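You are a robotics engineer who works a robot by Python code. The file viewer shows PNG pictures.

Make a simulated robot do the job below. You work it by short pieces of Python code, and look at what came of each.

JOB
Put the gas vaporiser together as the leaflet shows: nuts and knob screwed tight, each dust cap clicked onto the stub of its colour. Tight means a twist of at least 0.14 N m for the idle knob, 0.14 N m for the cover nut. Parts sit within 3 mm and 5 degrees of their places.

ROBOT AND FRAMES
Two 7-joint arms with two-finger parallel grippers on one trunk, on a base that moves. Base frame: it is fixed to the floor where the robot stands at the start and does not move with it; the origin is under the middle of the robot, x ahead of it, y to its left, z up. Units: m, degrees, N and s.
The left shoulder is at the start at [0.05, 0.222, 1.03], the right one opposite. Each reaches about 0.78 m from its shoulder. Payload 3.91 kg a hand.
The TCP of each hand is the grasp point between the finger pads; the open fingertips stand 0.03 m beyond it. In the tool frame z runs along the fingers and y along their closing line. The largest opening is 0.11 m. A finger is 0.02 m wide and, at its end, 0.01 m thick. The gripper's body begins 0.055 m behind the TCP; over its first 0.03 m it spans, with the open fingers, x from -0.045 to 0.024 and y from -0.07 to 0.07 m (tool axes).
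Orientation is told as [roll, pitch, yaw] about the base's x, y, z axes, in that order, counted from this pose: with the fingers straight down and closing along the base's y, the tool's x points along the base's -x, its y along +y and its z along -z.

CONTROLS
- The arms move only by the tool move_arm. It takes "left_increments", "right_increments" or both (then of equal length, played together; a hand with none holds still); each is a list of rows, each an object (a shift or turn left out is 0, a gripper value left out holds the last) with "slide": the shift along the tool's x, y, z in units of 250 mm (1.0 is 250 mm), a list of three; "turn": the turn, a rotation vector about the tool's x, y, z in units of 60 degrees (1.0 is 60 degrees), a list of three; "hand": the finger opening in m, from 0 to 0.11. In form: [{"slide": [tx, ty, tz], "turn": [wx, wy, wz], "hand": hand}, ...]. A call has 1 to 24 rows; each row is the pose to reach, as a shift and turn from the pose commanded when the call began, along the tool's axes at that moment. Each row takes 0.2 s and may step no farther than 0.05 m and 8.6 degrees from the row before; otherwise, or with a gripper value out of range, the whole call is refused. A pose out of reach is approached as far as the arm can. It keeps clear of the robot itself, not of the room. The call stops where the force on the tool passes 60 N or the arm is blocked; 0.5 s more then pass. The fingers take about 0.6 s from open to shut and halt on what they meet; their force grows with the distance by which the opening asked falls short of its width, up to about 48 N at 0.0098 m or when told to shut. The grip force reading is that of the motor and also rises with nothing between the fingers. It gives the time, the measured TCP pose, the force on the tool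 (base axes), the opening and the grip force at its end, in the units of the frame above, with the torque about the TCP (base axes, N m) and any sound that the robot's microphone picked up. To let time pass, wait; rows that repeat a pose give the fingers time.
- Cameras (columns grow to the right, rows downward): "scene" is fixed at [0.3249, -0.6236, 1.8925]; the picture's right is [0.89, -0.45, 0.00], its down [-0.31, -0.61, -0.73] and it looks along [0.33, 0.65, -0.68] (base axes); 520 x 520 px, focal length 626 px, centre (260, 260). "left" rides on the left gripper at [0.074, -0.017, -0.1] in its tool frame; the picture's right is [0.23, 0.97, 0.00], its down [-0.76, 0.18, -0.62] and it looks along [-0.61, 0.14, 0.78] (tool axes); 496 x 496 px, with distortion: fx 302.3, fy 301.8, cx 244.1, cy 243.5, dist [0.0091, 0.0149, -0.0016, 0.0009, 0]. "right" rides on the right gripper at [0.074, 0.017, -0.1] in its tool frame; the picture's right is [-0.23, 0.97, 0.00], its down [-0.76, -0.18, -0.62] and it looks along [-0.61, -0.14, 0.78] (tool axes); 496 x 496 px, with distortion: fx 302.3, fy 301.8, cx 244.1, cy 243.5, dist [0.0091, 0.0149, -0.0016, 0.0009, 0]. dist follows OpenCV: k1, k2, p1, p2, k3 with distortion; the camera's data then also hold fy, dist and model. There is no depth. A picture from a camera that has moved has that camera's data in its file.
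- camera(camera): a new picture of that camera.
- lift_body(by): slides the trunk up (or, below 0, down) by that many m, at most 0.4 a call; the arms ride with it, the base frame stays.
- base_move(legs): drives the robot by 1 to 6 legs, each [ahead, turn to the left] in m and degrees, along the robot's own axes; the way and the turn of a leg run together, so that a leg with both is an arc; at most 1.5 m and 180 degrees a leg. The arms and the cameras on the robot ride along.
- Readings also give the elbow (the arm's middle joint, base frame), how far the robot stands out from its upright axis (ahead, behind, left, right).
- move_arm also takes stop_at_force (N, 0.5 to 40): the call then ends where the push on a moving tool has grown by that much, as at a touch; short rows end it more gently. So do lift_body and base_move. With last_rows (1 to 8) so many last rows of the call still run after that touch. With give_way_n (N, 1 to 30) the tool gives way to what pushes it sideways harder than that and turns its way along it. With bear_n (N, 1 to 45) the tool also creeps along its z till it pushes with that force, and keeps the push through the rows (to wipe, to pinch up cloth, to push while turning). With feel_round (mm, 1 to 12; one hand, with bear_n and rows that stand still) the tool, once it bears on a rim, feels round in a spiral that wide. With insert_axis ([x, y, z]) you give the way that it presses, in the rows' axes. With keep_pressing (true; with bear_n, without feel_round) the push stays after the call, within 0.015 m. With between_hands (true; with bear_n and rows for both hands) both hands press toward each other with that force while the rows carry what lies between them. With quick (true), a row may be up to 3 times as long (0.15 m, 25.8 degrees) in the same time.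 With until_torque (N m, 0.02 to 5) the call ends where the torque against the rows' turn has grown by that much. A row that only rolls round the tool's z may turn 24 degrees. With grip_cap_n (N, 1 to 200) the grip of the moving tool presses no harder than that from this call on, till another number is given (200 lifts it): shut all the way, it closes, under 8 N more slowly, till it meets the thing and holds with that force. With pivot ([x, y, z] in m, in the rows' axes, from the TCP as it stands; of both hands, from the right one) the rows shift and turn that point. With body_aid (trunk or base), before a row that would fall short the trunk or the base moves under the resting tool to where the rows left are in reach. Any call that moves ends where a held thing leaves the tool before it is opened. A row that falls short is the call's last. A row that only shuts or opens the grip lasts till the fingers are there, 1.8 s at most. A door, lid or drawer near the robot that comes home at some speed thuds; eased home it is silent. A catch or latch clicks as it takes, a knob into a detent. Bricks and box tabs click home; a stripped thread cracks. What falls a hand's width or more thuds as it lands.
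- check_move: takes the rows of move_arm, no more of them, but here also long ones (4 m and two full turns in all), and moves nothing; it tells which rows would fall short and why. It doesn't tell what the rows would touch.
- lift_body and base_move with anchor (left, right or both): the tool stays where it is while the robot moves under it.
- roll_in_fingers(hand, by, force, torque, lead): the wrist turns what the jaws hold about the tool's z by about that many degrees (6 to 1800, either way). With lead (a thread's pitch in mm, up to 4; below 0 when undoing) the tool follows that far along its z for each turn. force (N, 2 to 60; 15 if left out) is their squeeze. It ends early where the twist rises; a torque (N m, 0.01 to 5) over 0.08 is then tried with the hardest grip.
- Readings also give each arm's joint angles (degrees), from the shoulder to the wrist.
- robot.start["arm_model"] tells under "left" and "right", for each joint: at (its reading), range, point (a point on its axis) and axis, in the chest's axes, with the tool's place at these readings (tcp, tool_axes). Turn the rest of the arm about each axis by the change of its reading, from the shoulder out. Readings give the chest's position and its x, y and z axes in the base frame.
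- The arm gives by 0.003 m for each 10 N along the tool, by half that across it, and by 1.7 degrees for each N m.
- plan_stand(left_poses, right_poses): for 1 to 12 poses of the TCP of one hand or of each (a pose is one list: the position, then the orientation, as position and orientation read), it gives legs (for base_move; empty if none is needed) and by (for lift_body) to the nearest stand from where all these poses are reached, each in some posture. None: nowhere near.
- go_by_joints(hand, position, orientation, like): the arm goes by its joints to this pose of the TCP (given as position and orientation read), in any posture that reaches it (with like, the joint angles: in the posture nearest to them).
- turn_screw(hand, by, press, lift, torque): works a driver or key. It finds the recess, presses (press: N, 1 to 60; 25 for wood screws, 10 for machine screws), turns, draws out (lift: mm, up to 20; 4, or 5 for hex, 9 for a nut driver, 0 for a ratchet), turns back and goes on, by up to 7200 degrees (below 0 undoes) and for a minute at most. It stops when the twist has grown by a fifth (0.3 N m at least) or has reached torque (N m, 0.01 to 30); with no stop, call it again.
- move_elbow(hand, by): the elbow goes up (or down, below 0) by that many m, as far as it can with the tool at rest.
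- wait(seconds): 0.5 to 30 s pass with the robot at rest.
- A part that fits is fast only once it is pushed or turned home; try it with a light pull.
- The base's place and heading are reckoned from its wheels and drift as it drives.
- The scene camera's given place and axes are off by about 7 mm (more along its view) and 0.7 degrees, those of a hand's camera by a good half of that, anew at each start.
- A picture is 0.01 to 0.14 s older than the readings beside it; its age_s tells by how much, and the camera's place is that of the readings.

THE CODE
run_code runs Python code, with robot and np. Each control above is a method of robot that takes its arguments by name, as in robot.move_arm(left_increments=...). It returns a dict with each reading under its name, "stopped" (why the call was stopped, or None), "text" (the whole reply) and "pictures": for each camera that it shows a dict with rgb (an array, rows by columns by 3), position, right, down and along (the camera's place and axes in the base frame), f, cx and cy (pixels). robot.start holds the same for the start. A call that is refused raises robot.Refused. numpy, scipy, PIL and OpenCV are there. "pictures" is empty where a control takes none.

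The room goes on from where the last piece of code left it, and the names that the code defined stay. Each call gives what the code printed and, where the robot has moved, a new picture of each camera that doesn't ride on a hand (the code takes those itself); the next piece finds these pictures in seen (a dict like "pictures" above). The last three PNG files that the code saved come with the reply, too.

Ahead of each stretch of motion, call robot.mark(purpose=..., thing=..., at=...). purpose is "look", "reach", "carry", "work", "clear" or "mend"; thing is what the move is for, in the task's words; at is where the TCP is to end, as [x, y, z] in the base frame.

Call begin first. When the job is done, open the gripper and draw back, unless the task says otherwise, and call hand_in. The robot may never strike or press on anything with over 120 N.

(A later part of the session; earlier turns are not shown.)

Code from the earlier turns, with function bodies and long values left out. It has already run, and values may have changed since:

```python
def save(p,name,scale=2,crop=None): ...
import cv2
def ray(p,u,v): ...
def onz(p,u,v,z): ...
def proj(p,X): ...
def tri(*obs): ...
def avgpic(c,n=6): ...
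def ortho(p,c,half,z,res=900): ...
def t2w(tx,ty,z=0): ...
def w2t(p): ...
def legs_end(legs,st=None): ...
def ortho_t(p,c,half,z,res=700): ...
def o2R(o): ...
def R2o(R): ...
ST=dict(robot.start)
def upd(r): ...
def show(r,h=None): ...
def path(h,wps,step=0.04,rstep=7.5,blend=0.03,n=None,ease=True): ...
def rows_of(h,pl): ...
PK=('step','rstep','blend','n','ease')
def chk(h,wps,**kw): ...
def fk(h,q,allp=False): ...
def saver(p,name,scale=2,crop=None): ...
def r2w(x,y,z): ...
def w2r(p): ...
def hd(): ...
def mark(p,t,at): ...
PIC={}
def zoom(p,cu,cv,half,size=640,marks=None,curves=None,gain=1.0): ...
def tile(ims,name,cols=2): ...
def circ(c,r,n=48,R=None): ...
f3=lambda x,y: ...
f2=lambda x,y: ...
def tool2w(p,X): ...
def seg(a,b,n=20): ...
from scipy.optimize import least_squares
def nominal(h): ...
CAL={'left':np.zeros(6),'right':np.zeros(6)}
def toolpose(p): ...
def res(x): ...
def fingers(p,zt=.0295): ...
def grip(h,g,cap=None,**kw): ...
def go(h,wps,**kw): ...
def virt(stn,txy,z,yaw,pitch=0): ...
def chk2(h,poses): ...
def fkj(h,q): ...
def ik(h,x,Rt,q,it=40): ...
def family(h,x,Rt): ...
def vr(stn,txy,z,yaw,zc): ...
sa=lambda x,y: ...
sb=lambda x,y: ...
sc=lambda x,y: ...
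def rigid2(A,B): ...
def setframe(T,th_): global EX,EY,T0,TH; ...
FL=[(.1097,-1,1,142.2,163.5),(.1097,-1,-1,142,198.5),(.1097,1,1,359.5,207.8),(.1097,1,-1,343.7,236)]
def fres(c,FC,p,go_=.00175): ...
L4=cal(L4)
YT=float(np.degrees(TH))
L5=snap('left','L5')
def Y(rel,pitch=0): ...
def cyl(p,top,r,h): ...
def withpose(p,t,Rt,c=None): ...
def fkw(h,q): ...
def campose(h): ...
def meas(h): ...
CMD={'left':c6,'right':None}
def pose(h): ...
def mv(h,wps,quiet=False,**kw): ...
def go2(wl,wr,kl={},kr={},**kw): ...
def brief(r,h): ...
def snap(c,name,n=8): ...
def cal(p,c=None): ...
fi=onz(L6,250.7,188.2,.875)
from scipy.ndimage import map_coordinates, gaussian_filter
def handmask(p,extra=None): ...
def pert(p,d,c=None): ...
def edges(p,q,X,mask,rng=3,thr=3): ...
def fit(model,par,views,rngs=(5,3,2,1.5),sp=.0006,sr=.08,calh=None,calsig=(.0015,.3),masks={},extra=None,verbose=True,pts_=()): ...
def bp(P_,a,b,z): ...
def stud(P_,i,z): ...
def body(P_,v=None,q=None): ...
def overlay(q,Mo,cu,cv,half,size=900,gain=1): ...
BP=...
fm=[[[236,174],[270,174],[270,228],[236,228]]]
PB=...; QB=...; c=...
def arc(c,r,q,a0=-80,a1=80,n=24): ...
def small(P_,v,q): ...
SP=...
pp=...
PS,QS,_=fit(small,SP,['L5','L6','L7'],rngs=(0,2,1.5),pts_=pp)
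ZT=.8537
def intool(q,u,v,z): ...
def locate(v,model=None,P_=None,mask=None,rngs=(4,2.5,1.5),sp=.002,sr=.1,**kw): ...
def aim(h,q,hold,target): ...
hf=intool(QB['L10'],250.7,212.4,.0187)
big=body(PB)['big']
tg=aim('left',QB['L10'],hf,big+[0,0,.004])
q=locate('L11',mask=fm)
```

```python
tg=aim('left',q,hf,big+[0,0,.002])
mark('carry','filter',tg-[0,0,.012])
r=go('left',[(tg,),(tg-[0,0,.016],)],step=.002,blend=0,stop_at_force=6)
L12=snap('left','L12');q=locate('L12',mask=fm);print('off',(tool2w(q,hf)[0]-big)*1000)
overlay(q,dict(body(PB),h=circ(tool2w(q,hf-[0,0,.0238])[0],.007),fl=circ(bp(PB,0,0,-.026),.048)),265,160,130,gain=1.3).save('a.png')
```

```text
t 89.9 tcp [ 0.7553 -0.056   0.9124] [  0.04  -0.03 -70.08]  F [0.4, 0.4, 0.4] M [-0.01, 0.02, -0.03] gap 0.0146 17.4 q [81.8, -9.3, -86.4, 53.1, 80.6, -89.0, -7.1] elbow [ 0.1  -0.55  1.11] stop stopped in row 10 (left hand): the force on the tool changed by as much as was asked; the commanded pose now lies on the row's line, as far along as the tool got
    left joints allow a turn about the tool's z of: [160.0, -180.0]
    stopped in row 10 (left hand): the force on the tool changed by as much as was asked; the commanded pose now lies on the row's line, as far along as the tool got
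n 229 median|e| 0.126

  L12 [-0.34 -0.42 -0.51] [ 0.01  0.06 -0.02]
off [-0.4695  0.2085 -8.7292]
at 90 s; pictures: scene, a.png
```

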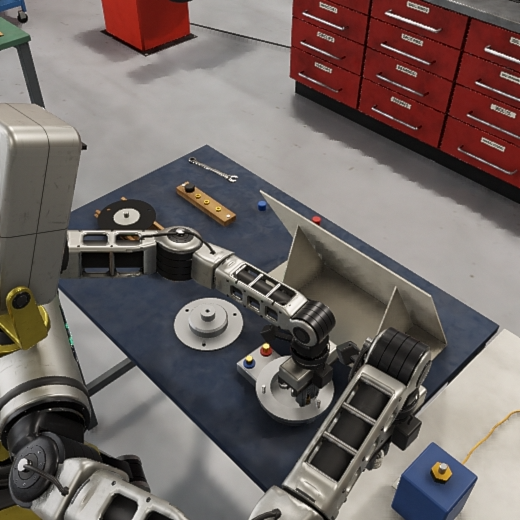

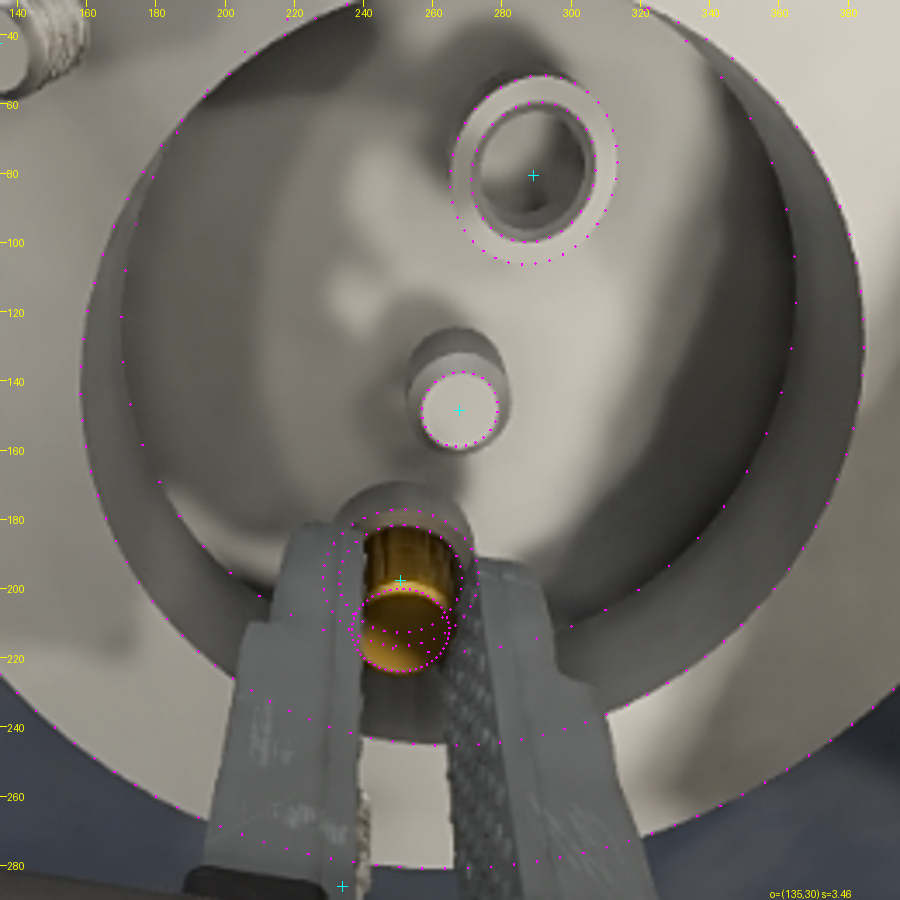

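```python
def press(h,f,n=4,**kw):
    r=upd(robot.move_arm(**{h+'_increments':[{} for i in range(n)]},bear_n=f,**kw));CMD[h]=None;brief(r,h);return r
mark('work','filter',pose('left')[0])
r=press('left',12)
L13=snap('left','L13');q=locate('L13',mask=fm);print('off',(tool2w(q,hf)[0]-big)*1000)
overlay(q,dict(body(PB),h=circ(tool2w(q,hf-[0,0,.0238])[0],.007)),250,200,50,600,gain=1.3).save('a.png')
```

```text
t 90.8 tcp [ 0.7546 -0.0561  0.9105] [  0.12  -0.17 -70.11]  F [-1.6, 0.7, 11.3] M [0.01, 0.05, 0.01] gap 0.0146 18.1 q [81.6, -9.3, -86.4, 53.0, 80.3, -88.8, -7.2] elbow [ 0.1  -0.55  1.11] stop None
    left_mean force: [-0.86, 0.82, 9.68]
    left joints allow a turn about the tool's z of: [160.0, -180.0]
n 230 median|e| 0.122

  L13 [ 0.23 -0.48  0.15] [-0.01  0.03 -0.01]
off [-0.4671 -0.0676 -9.9596]
at 91 s; pictures: scene, a.png
```

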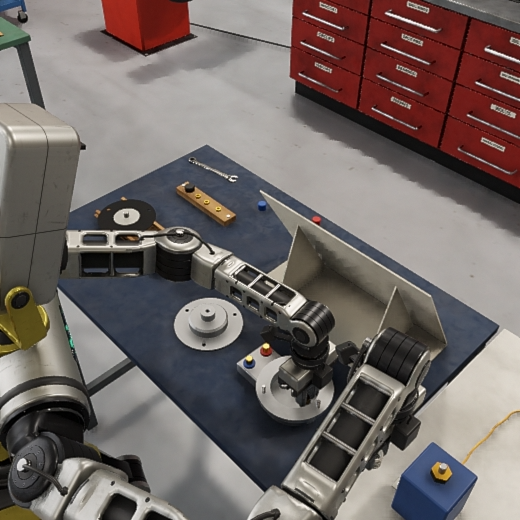

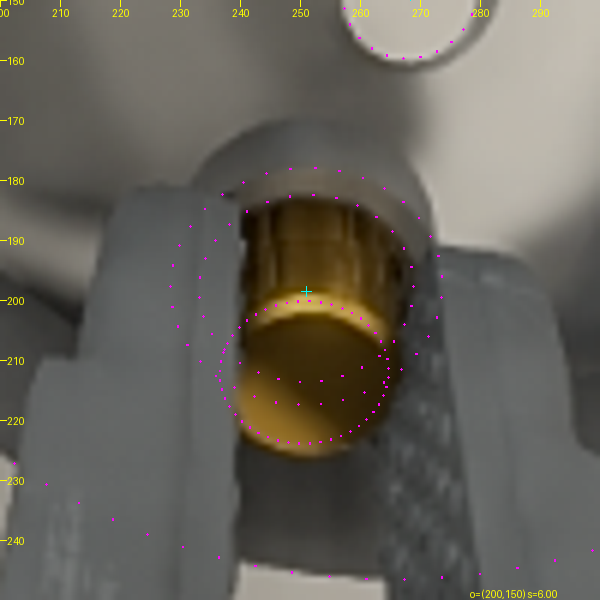

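```python
def pose(h):
    if CMD[h] is not None: return CMD[h]
    t,R=meas(h);F=np.array(ST[h+'_wrist_force'])
    if np.linalg.norm(F)>2.5: t=t-R@((R.T@F)*[.00015,.00015,.0003])
    return t,R
def mv(h,wps,quiet=False,pre=None,**kw):
    c0=CMD[h]=pose(h);pl=[]
    if pre:
        pl=[(c0[0]+np.array(d,float),c0[1],g) for d,g in pre];CMD[h]=pl[-1][:2]
    pl+=path(h,wps,**{k:kw.pop(k) for k in PK if k in kw});CMD[h]=c0
    while pl:
        k=len(pl) if len(pl)<=24 else int(np.ceil(len(pl)/np.ceil(len(pl)/24)))
        r=upd(robot.move_arm(**{h+'_increments':rows_of(h,pl[:k])},**kw));CMD[h]=pl[k-1][:2];pl=pl[k:]
        if r['stopped'] or 'short' in r['text']: CMD[h]=None;break
    if any(k in kw for k in('bear_n','give_way_n')): CMD[h]=None
    if not quiet: show(r,h)
    return r
va=np.array([PS['vx'],PS['vy'],ZT+.0236])
t,R=pose('left')
W=[(t+[0,0,.085],),(t2w(.14,-.55,1.0),Y(-55),.03),(t2w(.1,-.16,.98),Y(0)),([va[0],va[1],.93],)]
chk('left',W)
mark('clear','filter',t+[0,0,.06])
r=go('left',[(t+[0,0,.06],)],pre=[([0,0,.003],None),([0,0,.003],.021)],step=.03)
L14=snap('left','L14');q=locate('L14')
overlay(q,dict(body(PB),h=circ(big+[0,0,.015],.007),fl=circ(bp(PB,0,0,-.025),.048)),265,130,110,900,gain=1.3).save('a.png')
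```

```text
rows 23
every row is in reach
t 92.6 tcp [ 0.7546 -0.0546  0.965 ] [ -0.04  -0.1  -70.14] meas-cmd [-0.3  1.6 -2.1] F [0.1, 0.3, -0.1] M [-0.01, 0.0, 0.01] gap 0.0199 0.0 q [86.4, -9.0, -82.3, 54.4, 82.3, -94.5, -6.5] elbow [ 0.1  -0.55  1.13] stop None
    left joints allow a turn about the tool's z of: [160.0, -180.0]
n 294 median|e| 0.11

  L14 [ 0.04 -1.66  0.2 ] [ 0.02  0.02 -0.06]
at 93 s; pictures: scene, a.png
```

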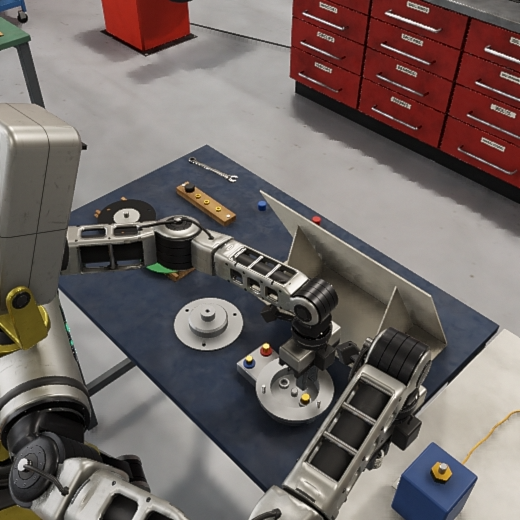

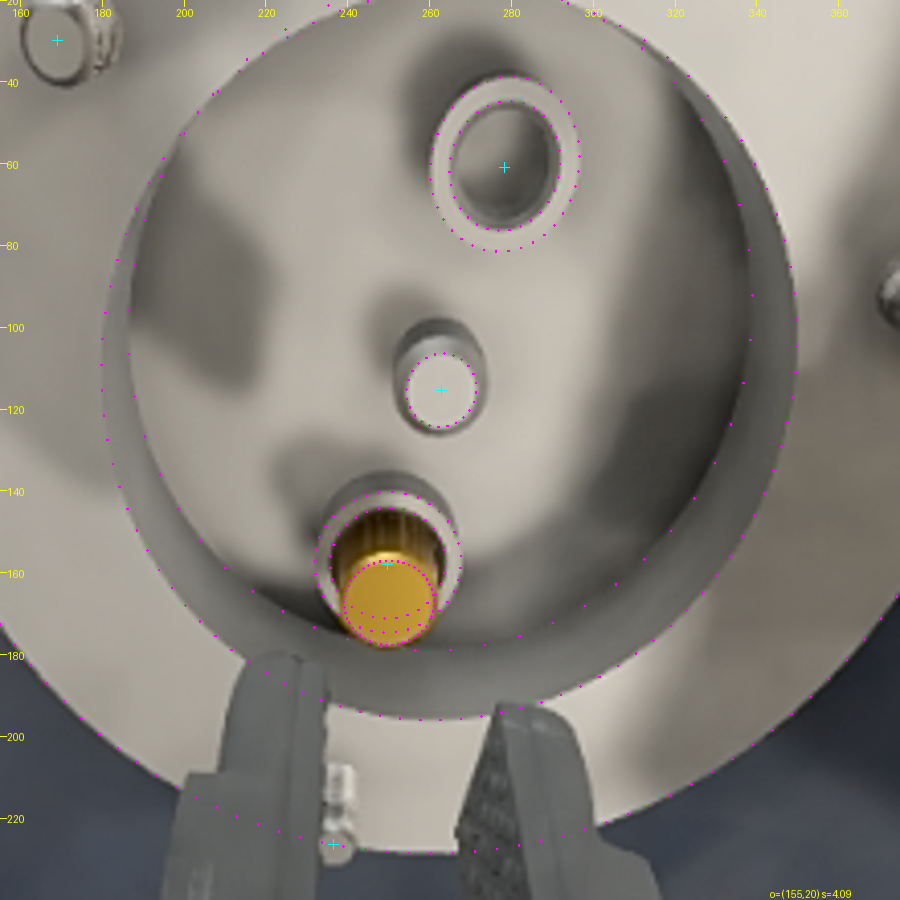

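```python
mark('reach','valve',[va[0],va[1],.897])
W=[(t2w(.14,-.62,.99),Y(-62),.03),(t2w(.1,-.18,.975),Y(0)),([va[0],va[1],.925],)]
r=go('left',W)
L15=snap('left','L15')
tile([zoom(L15,250,185,40,640,curves=cyl(L15,va,.006,.0236),gain=1.3),zoom(L15,248,200,200,640)],'a.png')
```

```text
t 97.2 tcp [0.4508 0.6214 0.9255] [ 0.07  0.1  19.34] meas-cmd [2.  0.2 0.5] F [0.0, 0.2, -1.0] M [0.0, -0.01, 0.02] gap 0.0301 0.1 q [77.4, 121.8, -91.4, 106.3, 93.0, -76.6, 4.2] elbow [-0.19 -0.09  1.18] stop None
    left joints allow a turn about the tool's z of: [170.0, -170.0]
at 97 s; pictures: scene, a.png
```

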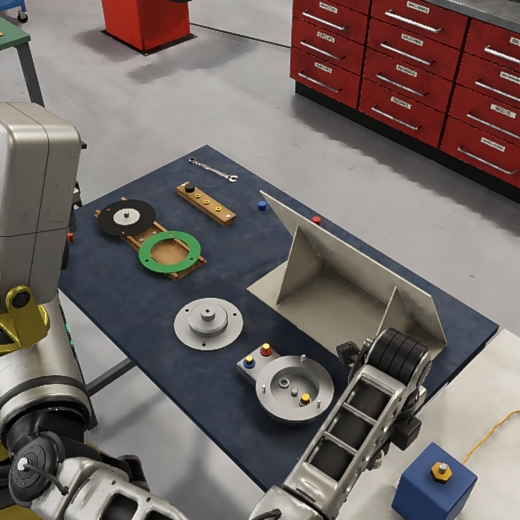

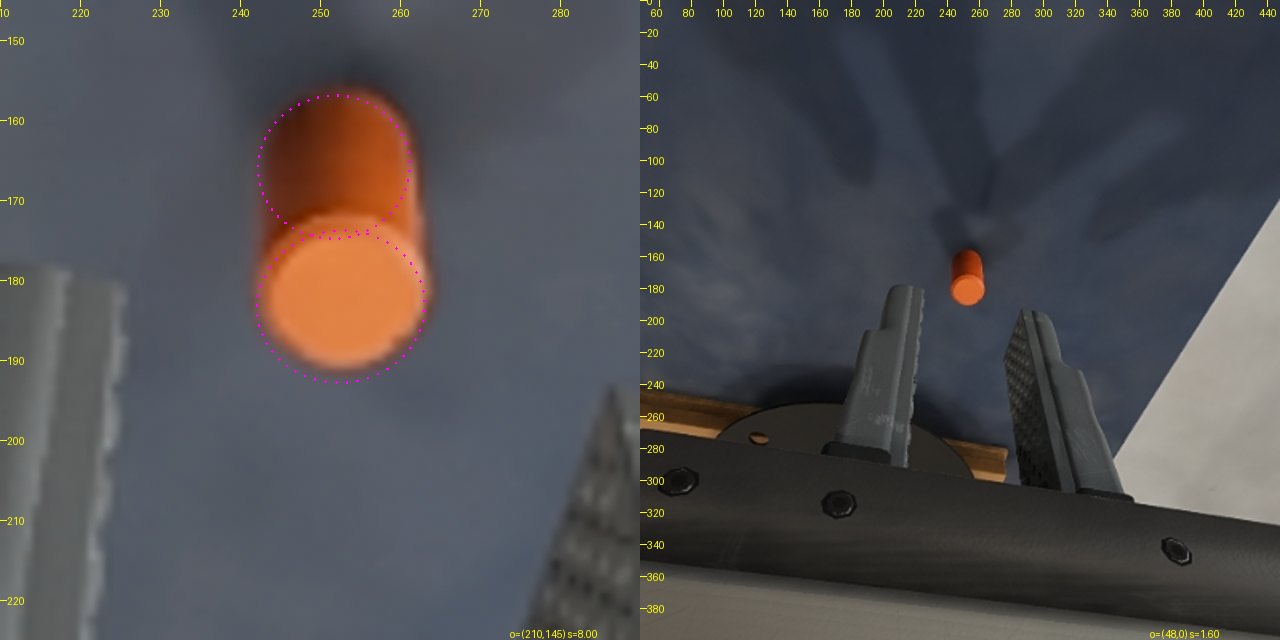

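```python
va=onz(L15,253,182.6,ZT+.0236);print(va)
tg=aim('left',L15,[0,-.001,.0195],va);mark('reach','valve',tg)
r=go('left',[(tg,None,.024)],step=.012,stop_at_force=5)
if not r['stopped']: r=grip('left',0.0,22)
L16=snap('left','L16')
hv=intool(L16,250.7,211,L16['tcp'][2]-va[2]);print(hv)
zoom(L16,250,200,32,640,curves=cyl(L16,tool2w(L16,hv)[0],.005,.0236),gain=1.3).save('a.png')
```

```text
[0.4482 0.6211 0.8773]
t 98.7 tcp [0.4477 0.6232 0.8954] [ 0.09  0.15 19.36] meas-cmd [ 1.8  1.4 -0.8] F [0.1, 0.4, 0.4] M [0.02, -0.01, -0.01] gap 0.0227 0.0 q [76.7, 120.7, -96.7, 105.2, 91.9, -70.9, 3.9] elbow [-0.18 -0.09  1.18] stop None
    left joints allow a turn about the tool's z of: [170.0, -160.0]
t 99.8 tcp [0.4481 0.623  0.8965] [ 0.1   0.13 19.35] meas-cmd [2.3 1.2 0.2] F [0.5, 0.2, -0.6] M [0.03, -0.01, -0.02] gap 0.0107 23.5 q [76.7, 120.6, -96.6, 105.2, 91.8, -70.9, 4.0] elbow [-0.18 -0.09  1.18] stop None
    left_mean force: [0.3, 0.15, 0.36]
    left joints allow a turn about the tool's z of: [170.0, -160.0]
[ 0.0015 -0.0011  0.0192]
at 100 s; pictures: scene, a.png
```

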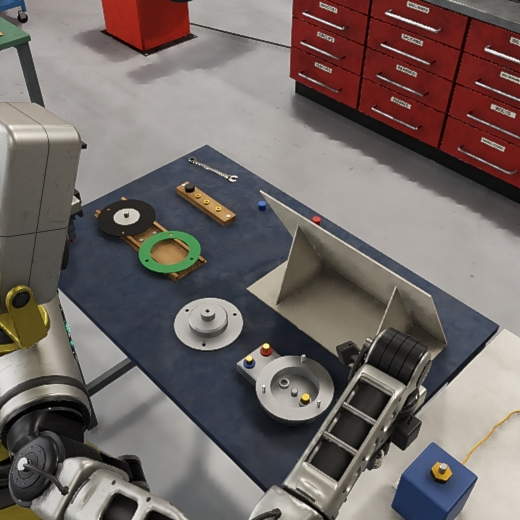

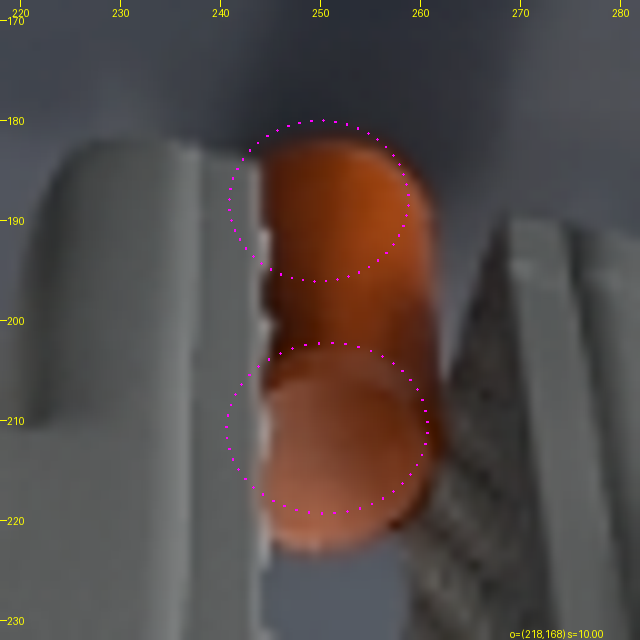

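```python
hv=intool(L16,250.9,214.3,.0188);print(hv);hv[2]+=.0236
sm=body(PB)['small'];tg=sm+[0,0,.006]-Y(-90)@hv
mark('carry','valve',tg-[0,0,.015])
t,R=pose('left')
r=go('left',[(t+[0,0,.07],),(t2w(.12,-.35,.995),Y(-35)),(t2w(.15,-.66,.995),Y(-90)),([tg[0],tg[1],.975],),(tg+[0,0,.02],)])
L17=snap('left','L17');q=locate('L17',mask=fm);print('off',(tool2w(q,hv)[0]-sm)*1000)
overlay(q,dict(body(PB),h=circ(tool2w(q,hv-[0,0,.0236])[0],.005)),255,170,150,gain=1.3).save('a.png')
```

```text
[-0.0001 -0.0007  0.0188]
t 104.5 tcp [ 0.7372 -0.0034  0.9446] [ -0.2    0.31 -70.46] meas-cmd [-0.  -3.1 -1.7] F [0.2, -0.2, 0.1] M [-0.02, -0.02, -0.02] gap 0.0107 23.1 q [82.2, 3.2, -81.3, 72.1, 80.2, -95.8, -1.8] elbow [ 0.13 -0.49  1.11] stop None
    left joints allow a turn about the tool's z of: [170.0, -180.0]
n 234 median|e| 0.119

  L17 [ 0.21 -0.05  0.86] [-0.07  0.02 -0.04]
off [-0.0466 -3.0727 25.1234]
at 104 s; pictures: scene, a.png
```

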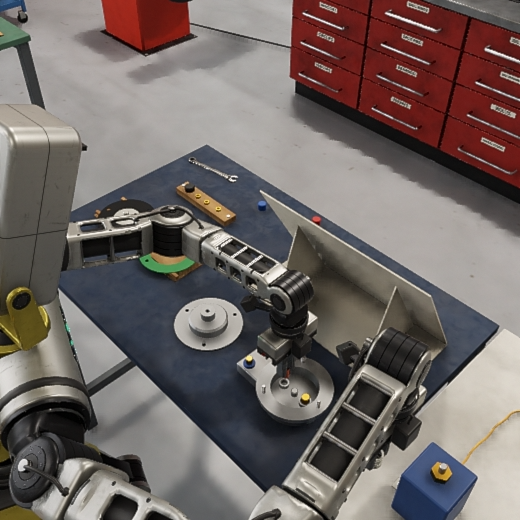

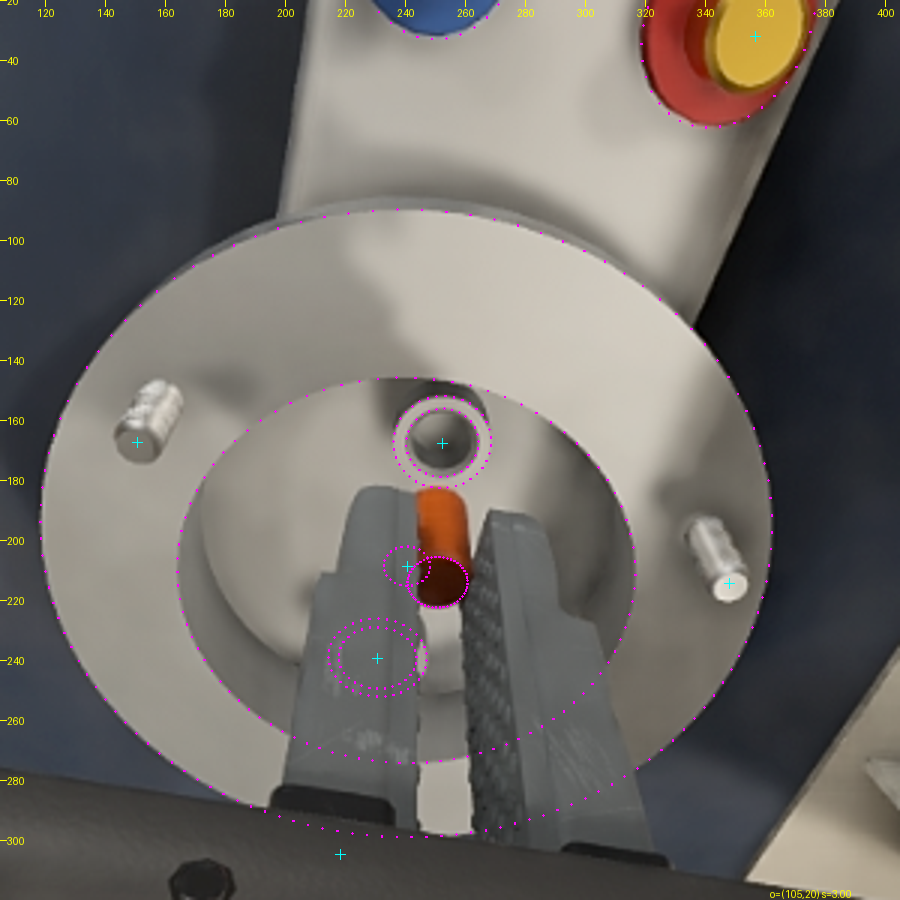

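```python
tg=aim('left',q,hv,sm+[0,0,.003])
r=go('left',[(tg+[0,0,.01],),(tg,)],step=.012,blend=.004)
L18=snap('left','L18');q=locate('L18',mask=fm);off=tool2w(q,hv)[0]-sm;print('off',off*1000)
ims=[overlay(q,dict(body(PB),h=circ(tool2w(q,hv-[0,0,.0236])[0],.005)),250,195,50,600,gain=1.3)]
if np.linalg.norm(off[:2])<.0025:
    tg=aim('left',q,hv,sm+[0,0,.0015])
    r=go('left',[(tg,),(tg-[0,0,.016],)],step=.002,blend=0,stop_at_force=8)
    L19=snap('left','L19');q=locate('L19',mask=fm);print('off',(tool2w(q,hv)[0]-sm)*1000)
    ims.append(overlay(q,dict(body(PB),h=circ(tool2w(q,hv-[0,0,.0236])[0],.005)),250,195,50,600,gain=1.3))
tile(ims,'a.png')
```

```text
t 105.5 tcp [0.7384 0.0027 0.9229] [ -0.13   0.22 -70.4 ] meas-cmd [ 1.2 -0.1 -1.3] F [-0.4, 0.1, 0.2] M [-0.03, -0.01, -0.02] gap 0.0107 23.7 q [80.6, 4.3, -83.5, 72.5, 79.4, -92.9, -2.2] elbow [ 0.13 -0.49  1.1 ] stop None
    left joints allow a turn about the tool's z of: [170.0, -180.0]
n 181 median|e| 0.148

  L18 [ 0.33 -0.66  0.23] [-0.04  0.01 -0.09]
off [1.3722 2.4549 2.7953]
at 105 s; pictures: scene, a.png
```

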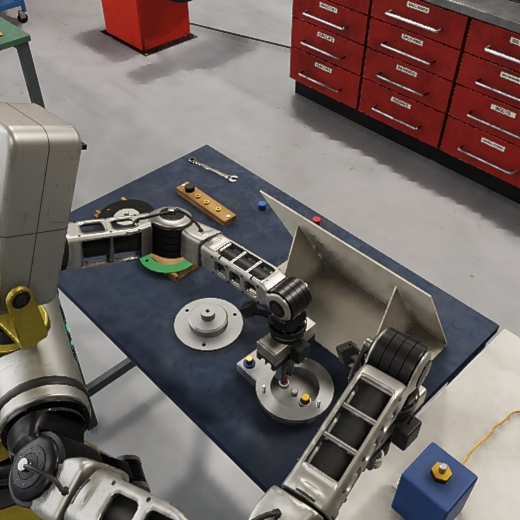

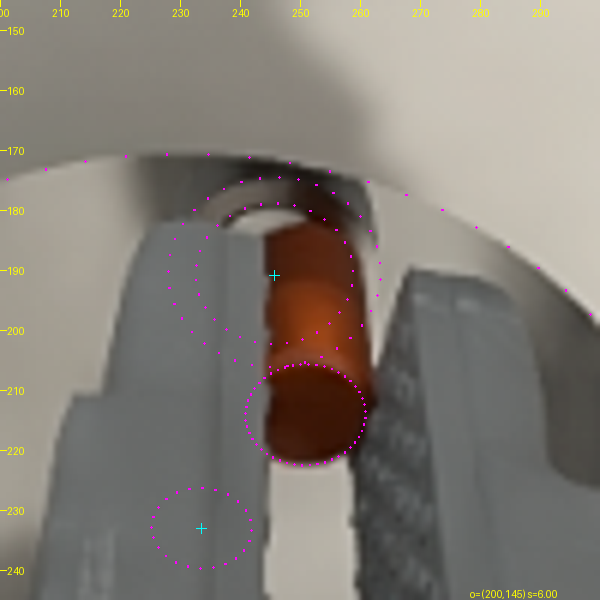

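```python
tg=pose('left')[0]+np.r_[-.8*off[:2],-.0015]
r=go('left',[(tg,),(tg-[0,0,.016],)],step=.002,blend=0,stop_at_force=8)
L19=snap('left','L19');q=locate('L19',mask=fm);print('off',(tool2w(q,hv)[0]-sm)*1000)
overlay(q,dict(body(PB),h=circ(tool2w(q,hv-[0,0,.0236])[0],.005)),250,195,50,600,gain=1.3).save('a.png')
```

```text
t 108.2 tcp [0.7366 0.0014 0.9118] [ -0.09  -0.04 -70.46]  F [-0.1, 0.6, 0.7] M [-0.03, -0.01, 0.01] gap 0.0107 23.5 q [79.3, 4.3, -83.9, 72.7, 78.3, -91.7, -2.0] elbow [ 0.13 -0.49  1.1 ] stop stopped in row 11 (left hand): the force on the tool changed by as much as was asked; the commanded pose now lies on the row's line, as far along as the tool got
    left joints allow a turn about the tool's z of: [170.0, -190.0]
    stopped in row 11 (left hand): the force on the tool changed by as much as was asked; the commanded pose now lies on the row's line, as far along as the tool got
n 155 median|e| 0.186

  L19 [ 0.22 -0.98  0.17] [-0.1  -0.01 -0.03]
off [-0.4474  0.5728 -8.407 ]
at 108 s; pictures: scene, a.png
```

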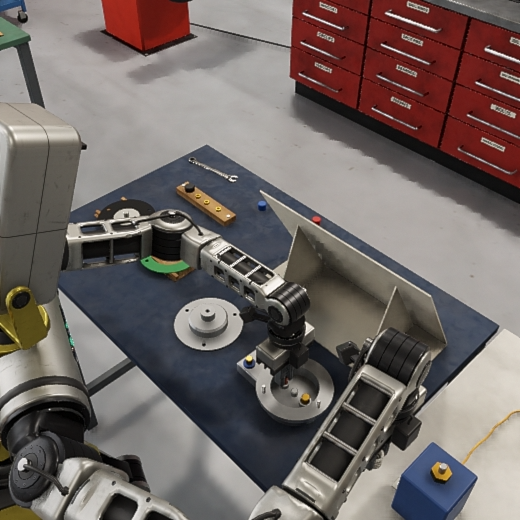

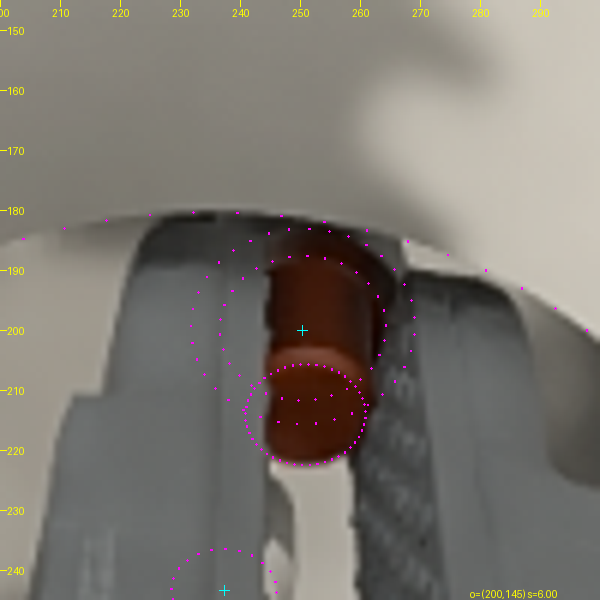

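```python
t,R=pose('left');mark('clear','valve',t+[0,0,.06])
r=go('left',[(t+[0,0,.065],)],pre=[([0,0,0],.018)],step=.03)
L20=snap('left','L20');q=locate('L20')
overlay(q,dict(body(PB),h=circ(big+[0,0,.015],.007),h2=circ(sm+[0,0,.015],.005)),250,170,70,700,gain=1.3).save('a.png')
H=np.array([onz(QB['L4'],u/2,v/2,ZT+.02) for u,v in((793,163),(816,298),(681,293))]);gc=H.mean(0)
print(w2t(gc),np.linalg.norm(H-gc,axis=1),np.degrees(np.arctan2(*(H-gc)[:,1::-1].T))-YT)
def pol(c,r_,a): return np.array(c)+r_*np.array([np.cos(np.radians(a)),np.sin(np.radians(a)),0])
gp=pol(gc,.061,YT+98);po=body(PB)['post']
mark('carry','spring',[po[0],po[1],.91])
r=go2([(t2w(.16,-.6,1.0),Y(-120)),([gp[0],gp[1],.99],Y(-172),.042)],[(t2w(.08,-.97,1.08),),([po[0],po[1],.975],Y(-90))])
L21=snap('left','L21');R11=snap('right','R11')
save(L21,'b.png',2.5,(0,0,496,340));overlay(R11,body(PB),250,150,150).save('c.png')
```

```text
t 109.7 tcp [0.7368 0.0014 0.9748] [ -0.07  -0.05 -70.51] meas-cmd [ 0.2 -0.  -1.9] F [-1.4, 0.3, 0.0] M [0.01, 0.02, -0.01] gap 0.0179 0.0 q [84.7, 4.0, -79.4, 73.4, 82.0, -98.2, -1.4] elbow [ 0.13 -0.49  1.13] stop None
    left joints allow a turn about the tool's z of: [170.0, -180.0]
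n 282 median|e| 0.161

  L20 [ 0.43 -1.3   0.36] [-0.08  0.02 -0.04]
[ 0.2343 -0.3109  0.8737] [0.0615 0.0613 0.0617] [-190.9355   49.3716  -70.6398]
t 113.2 tcp [0.6294 0.5202 0.9938] [  -0.29   -0.   -152.54] meas-cmd [ 1.9 -0.1  3.8] F [0.4, -0.2, 0.3] M [-0.01, -0.02, 0.01] gap 0.0418 0.0 q [74.1, 89.5, -67.7, 101.0, 90.9, -96.5, -140.3] elbow [-0.03 -0.12  1.15] stop None
    left joints allow a turn about the tool's z of: [30.0, -310.0]
t 113.2 tcp [ 0.7465 -0.0312  0.9756] [ -0.07  -0.12 -70.46] meas-cmd [ 1.2 -2.9  0.6] F [0.1, -0.6, -1.1] M [0.0, 0.02, 0.01] gap 0.0206 11.9 q [102.4, 20.6, -104.7, 85.0, -77.4, 81.1, -48.4] elbow [-0.07 -0.98  1.21] stop None
    right joints allow a turn about the tool's z of: [240.0, -120.0]
at 113 s; pictures: scene, a.png, b.png, c.png
```

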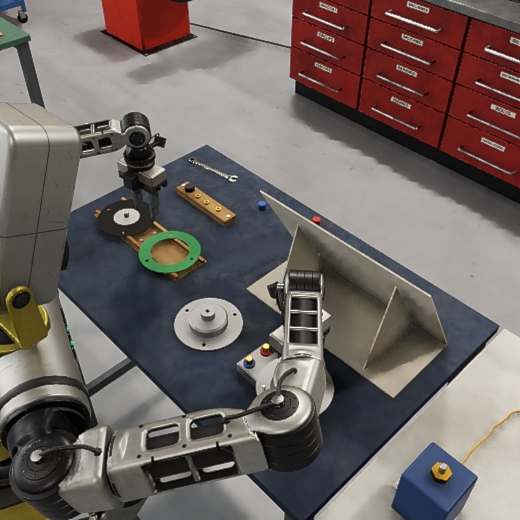

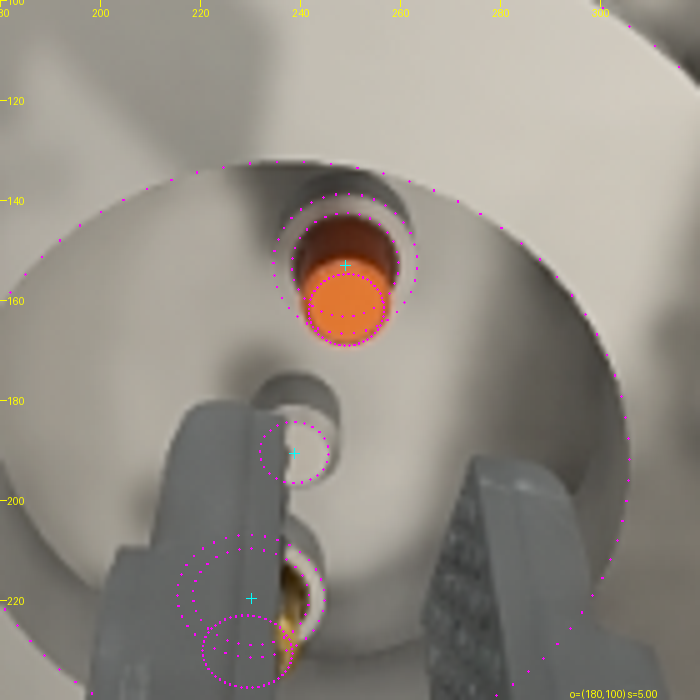

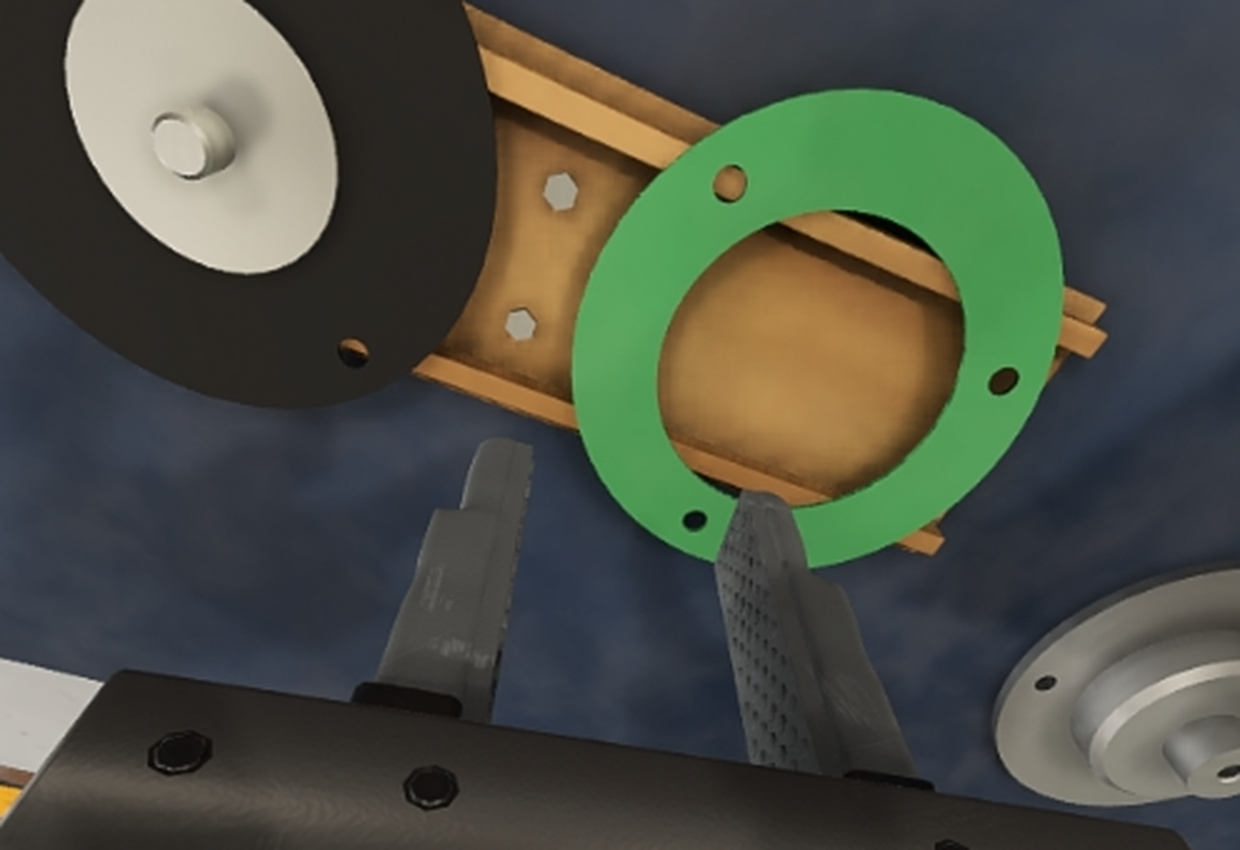

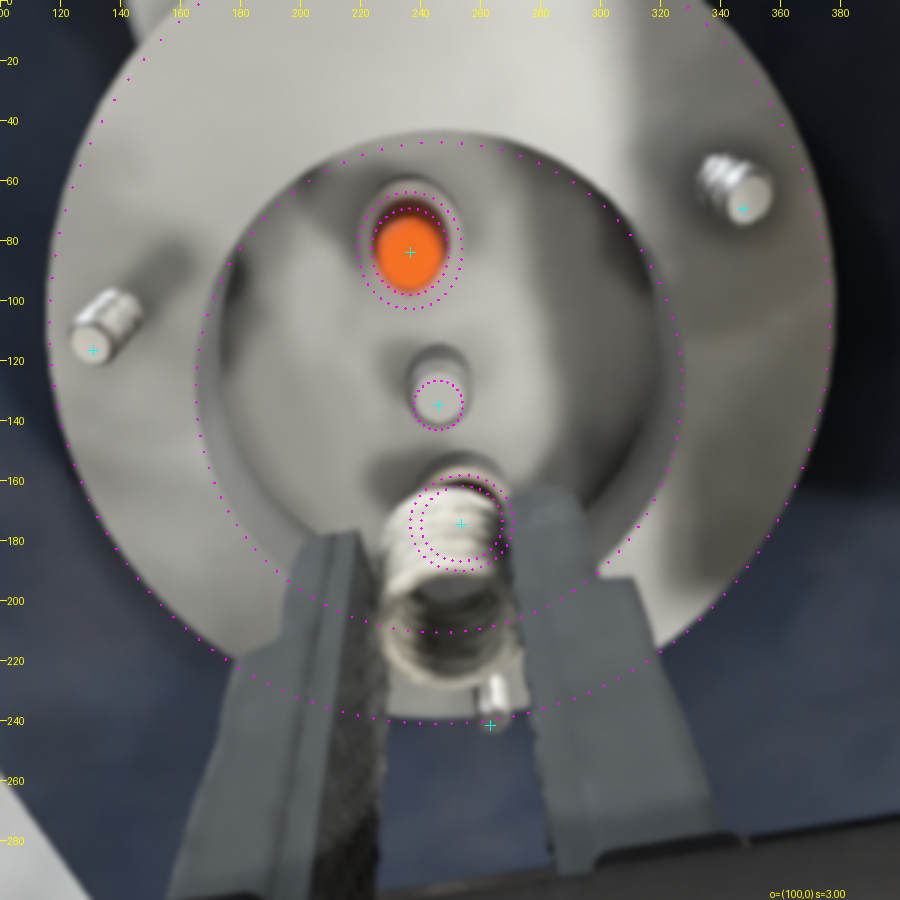

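```python
def body2(P_,v=None,q=None):
    o=body(P_)
    for k in('bigo','bigi','smi','smo'): o.pop(k)
    return o
smk=[[[222,158],[278,158],[278,234],[222,234]]]
q=locate('R11',body2,mask=smk,rngs=(6,4,2.5,2),sp=.003,sr=.3)
hs=intool(R11,249.3,208.7,.0155);print(hs);hs[2]+=.0235
print('off',(tool2w(q,hs)[0]-po)*1000)
tg=aim('right',q,hs,po+[0,0,.003]);tg[:2]-=.5*(CMD['right'][0]-R11['tcp'])[:2]
r=go('right',[(tg+[0,0,.025],),(tg,)],step=.02,blend=.008)
R12=snap('right','R12')
def body3(P_,v=None,q=None):
    o=body2(P_);o.pop('postc');return o
q=locate('R12',body3,mask=smk,rngs=(7,4,2.5,2),sp=.003,sr=.3);off=tool2w(q,hs)[0]-po;print('off',off*1000)
overlay(q,dict(body(PB),h=circ(tool2w(q,hs-[0,0,.0235])[0],.008),h2=circ(tool2w(q,hs)[0],.011)),245,165,150).save('a.png')
```

```text
n 157 median|e| 0.124

  R11 [-0.16 -1.04 -0.46] [-0.53 -0.11  0.  ]
[-0.002  -0.0002  0.0155]
off [ 1.5475 -6.3043 55.6123]
t 114.4 tcp [ 0.7442 -0.0245  0.9222] [ -0.11  -0.09 -70.36] meas-cmd [-0.2 -1.  -0.1] F [0.0, 0.1, -0.4] M [-0.01, 0.0, -0.01] gap 0.0206 11.7 q [98.2, 18.8, -108.8, 84.7, -80.5, 75.0, -47.1] elbow [-0.07 -0.98  1.18] stop None
    right joints allow a turn about the tool's z of: [230.0, -120.0]
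n 135 median|e| 0.132

  R12 [-0.43 -1.28 -0.04] [-0.62 -0.21 -0.  ]
off [-1.006   0.152   2.6721]
at 114 s; pictures: scene, a.png
```

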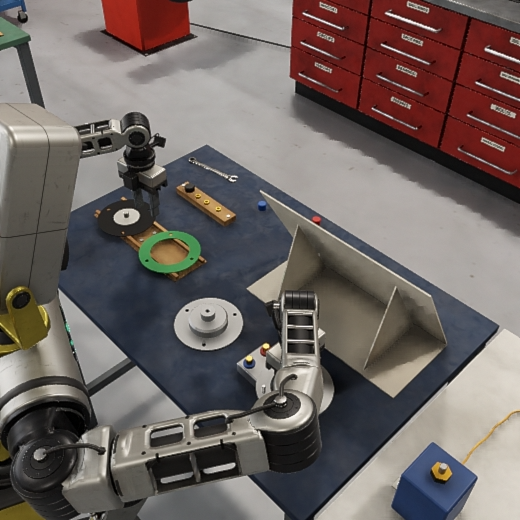

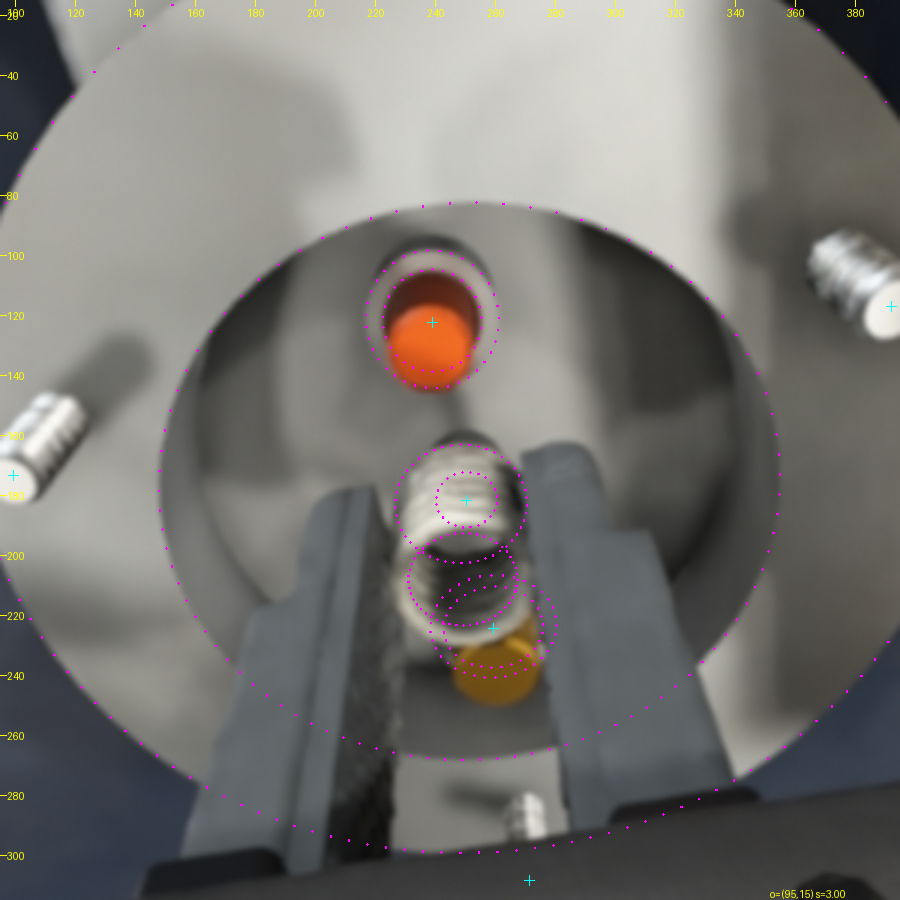

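```python
tg=pose('right')[0]+np.r_[-.8*off[:2],-.0015]
r=go('right',[(tg,),(tg-[0,0,.019],)],step=.0025,blend=0,stop_at_force=4)
R13=snap('right','R13');q=locate('R13',body3,mask=smk,rngs=(7,4,2.5,2),sp=.003,sr=.3);off=tool2w(q,hs)[0]-po;print('off',off*1000)
overlay(q,dict(body3(PB),h=circ(tool2w(q,hs-[0,0,.0235])[0],.008),h2=circ(bp(PB,0,0,-.0255),.011)),248,190,60,700).save('a.png')
```

```text
t 116.0 tcp [ 0.7454 -0.0247  0.9179] [ -0.01  -0.12 -70.38]  F [-0.1, -0.1, -0.1] M [-0.01, 0.0, 0.01] gap 0.0206 11.4 q [97.7, 18.6, -108.9, 84.2, -80.9, 74.6, -47.2] elbow [-0.06 -0.98  1.18] stop stopped in row 5 (right hand): the force on the tool changed by as much as was asked; the commanded pose now lies on the row's line, as far along as the tool got
    right joints allow a turn about the tool's z of: [230.0, -120.0]
    stopped in row 5 (right hand): the force on the tool changed by as much as was asked; the commanded pose now lies on the row's line, as far along as the tool got
n 136 median|e| 0.154

  R13 [-0.57 -0.56 -0.57] [-0.65 -0.13 -0.  ]
off [ 0.0498  0.6471 -2.1906]
at 116 s; pictures: scene, a.png
```

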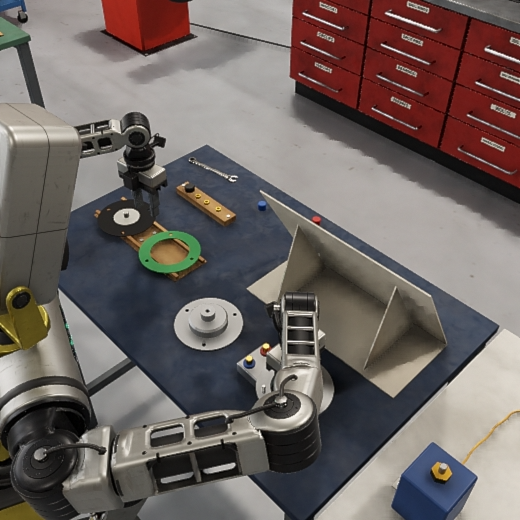

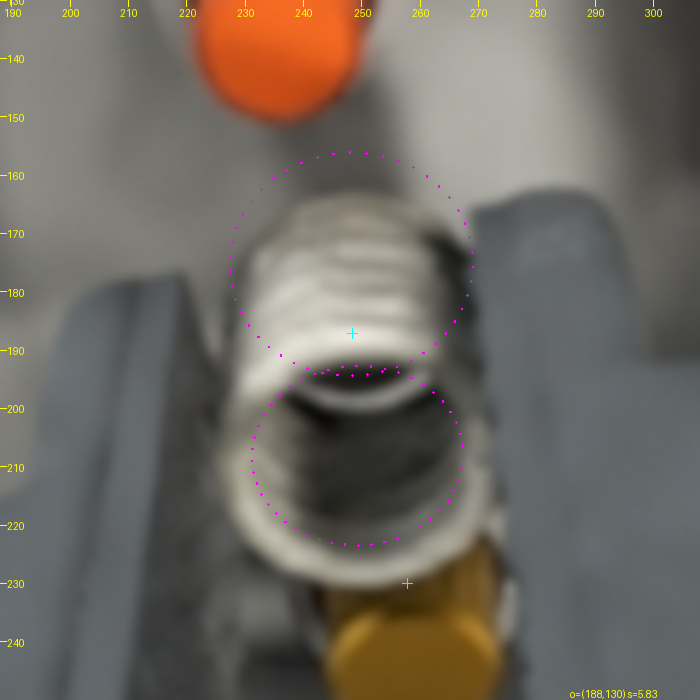

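```python
tg=pose('right')[0]+[0,-.0005,-.0005]
r=go('right',[(tg,),(tg-[0,0,.014],)],step=.002,blend=0,stop_at_force=8)
R14=snap('right','R14');q=locate('R14',body3,mask=smk,rngs=(7,4,2.5,2),sp=.003,sr=.3);off=tool2w(q,hs)[0]-po;print('off',off*1000)
overlay(q,dict(body3(PB),h=circ(tool2w(q,hs-[0,0,.0235])[0],.008),h2=circ(bp(PB,0,0,-.0255),.011)),248,190,60,700).save('a.png')
```

```text
t 118.0 tcp [ 0.7453 -0.025   0.9061] [  0.05  -0.11 -70.37] meas-cmd [-0.1  0.2  2.7] F [0.0, -1.2, 6.3] M [-0.02, 0.0, 0.03] gap 0.0206 11.9 q [96.4, 18.4, -109.5, 83.9, -81.9, 73.5, -47.1] elbow [-0.06 -0.98  1.17] stop None
    right joints allow a turn about the tool's z of: [220.0, -120.0]
n 124 median|e| 0.161

  R14 [-0.52 -1.13 -0.4 ] [-0.55 -0.12 -0.  ]
off [  0.0271  -0.1178 -13.8368]
at 118 s; pictures: scene, a.png
```

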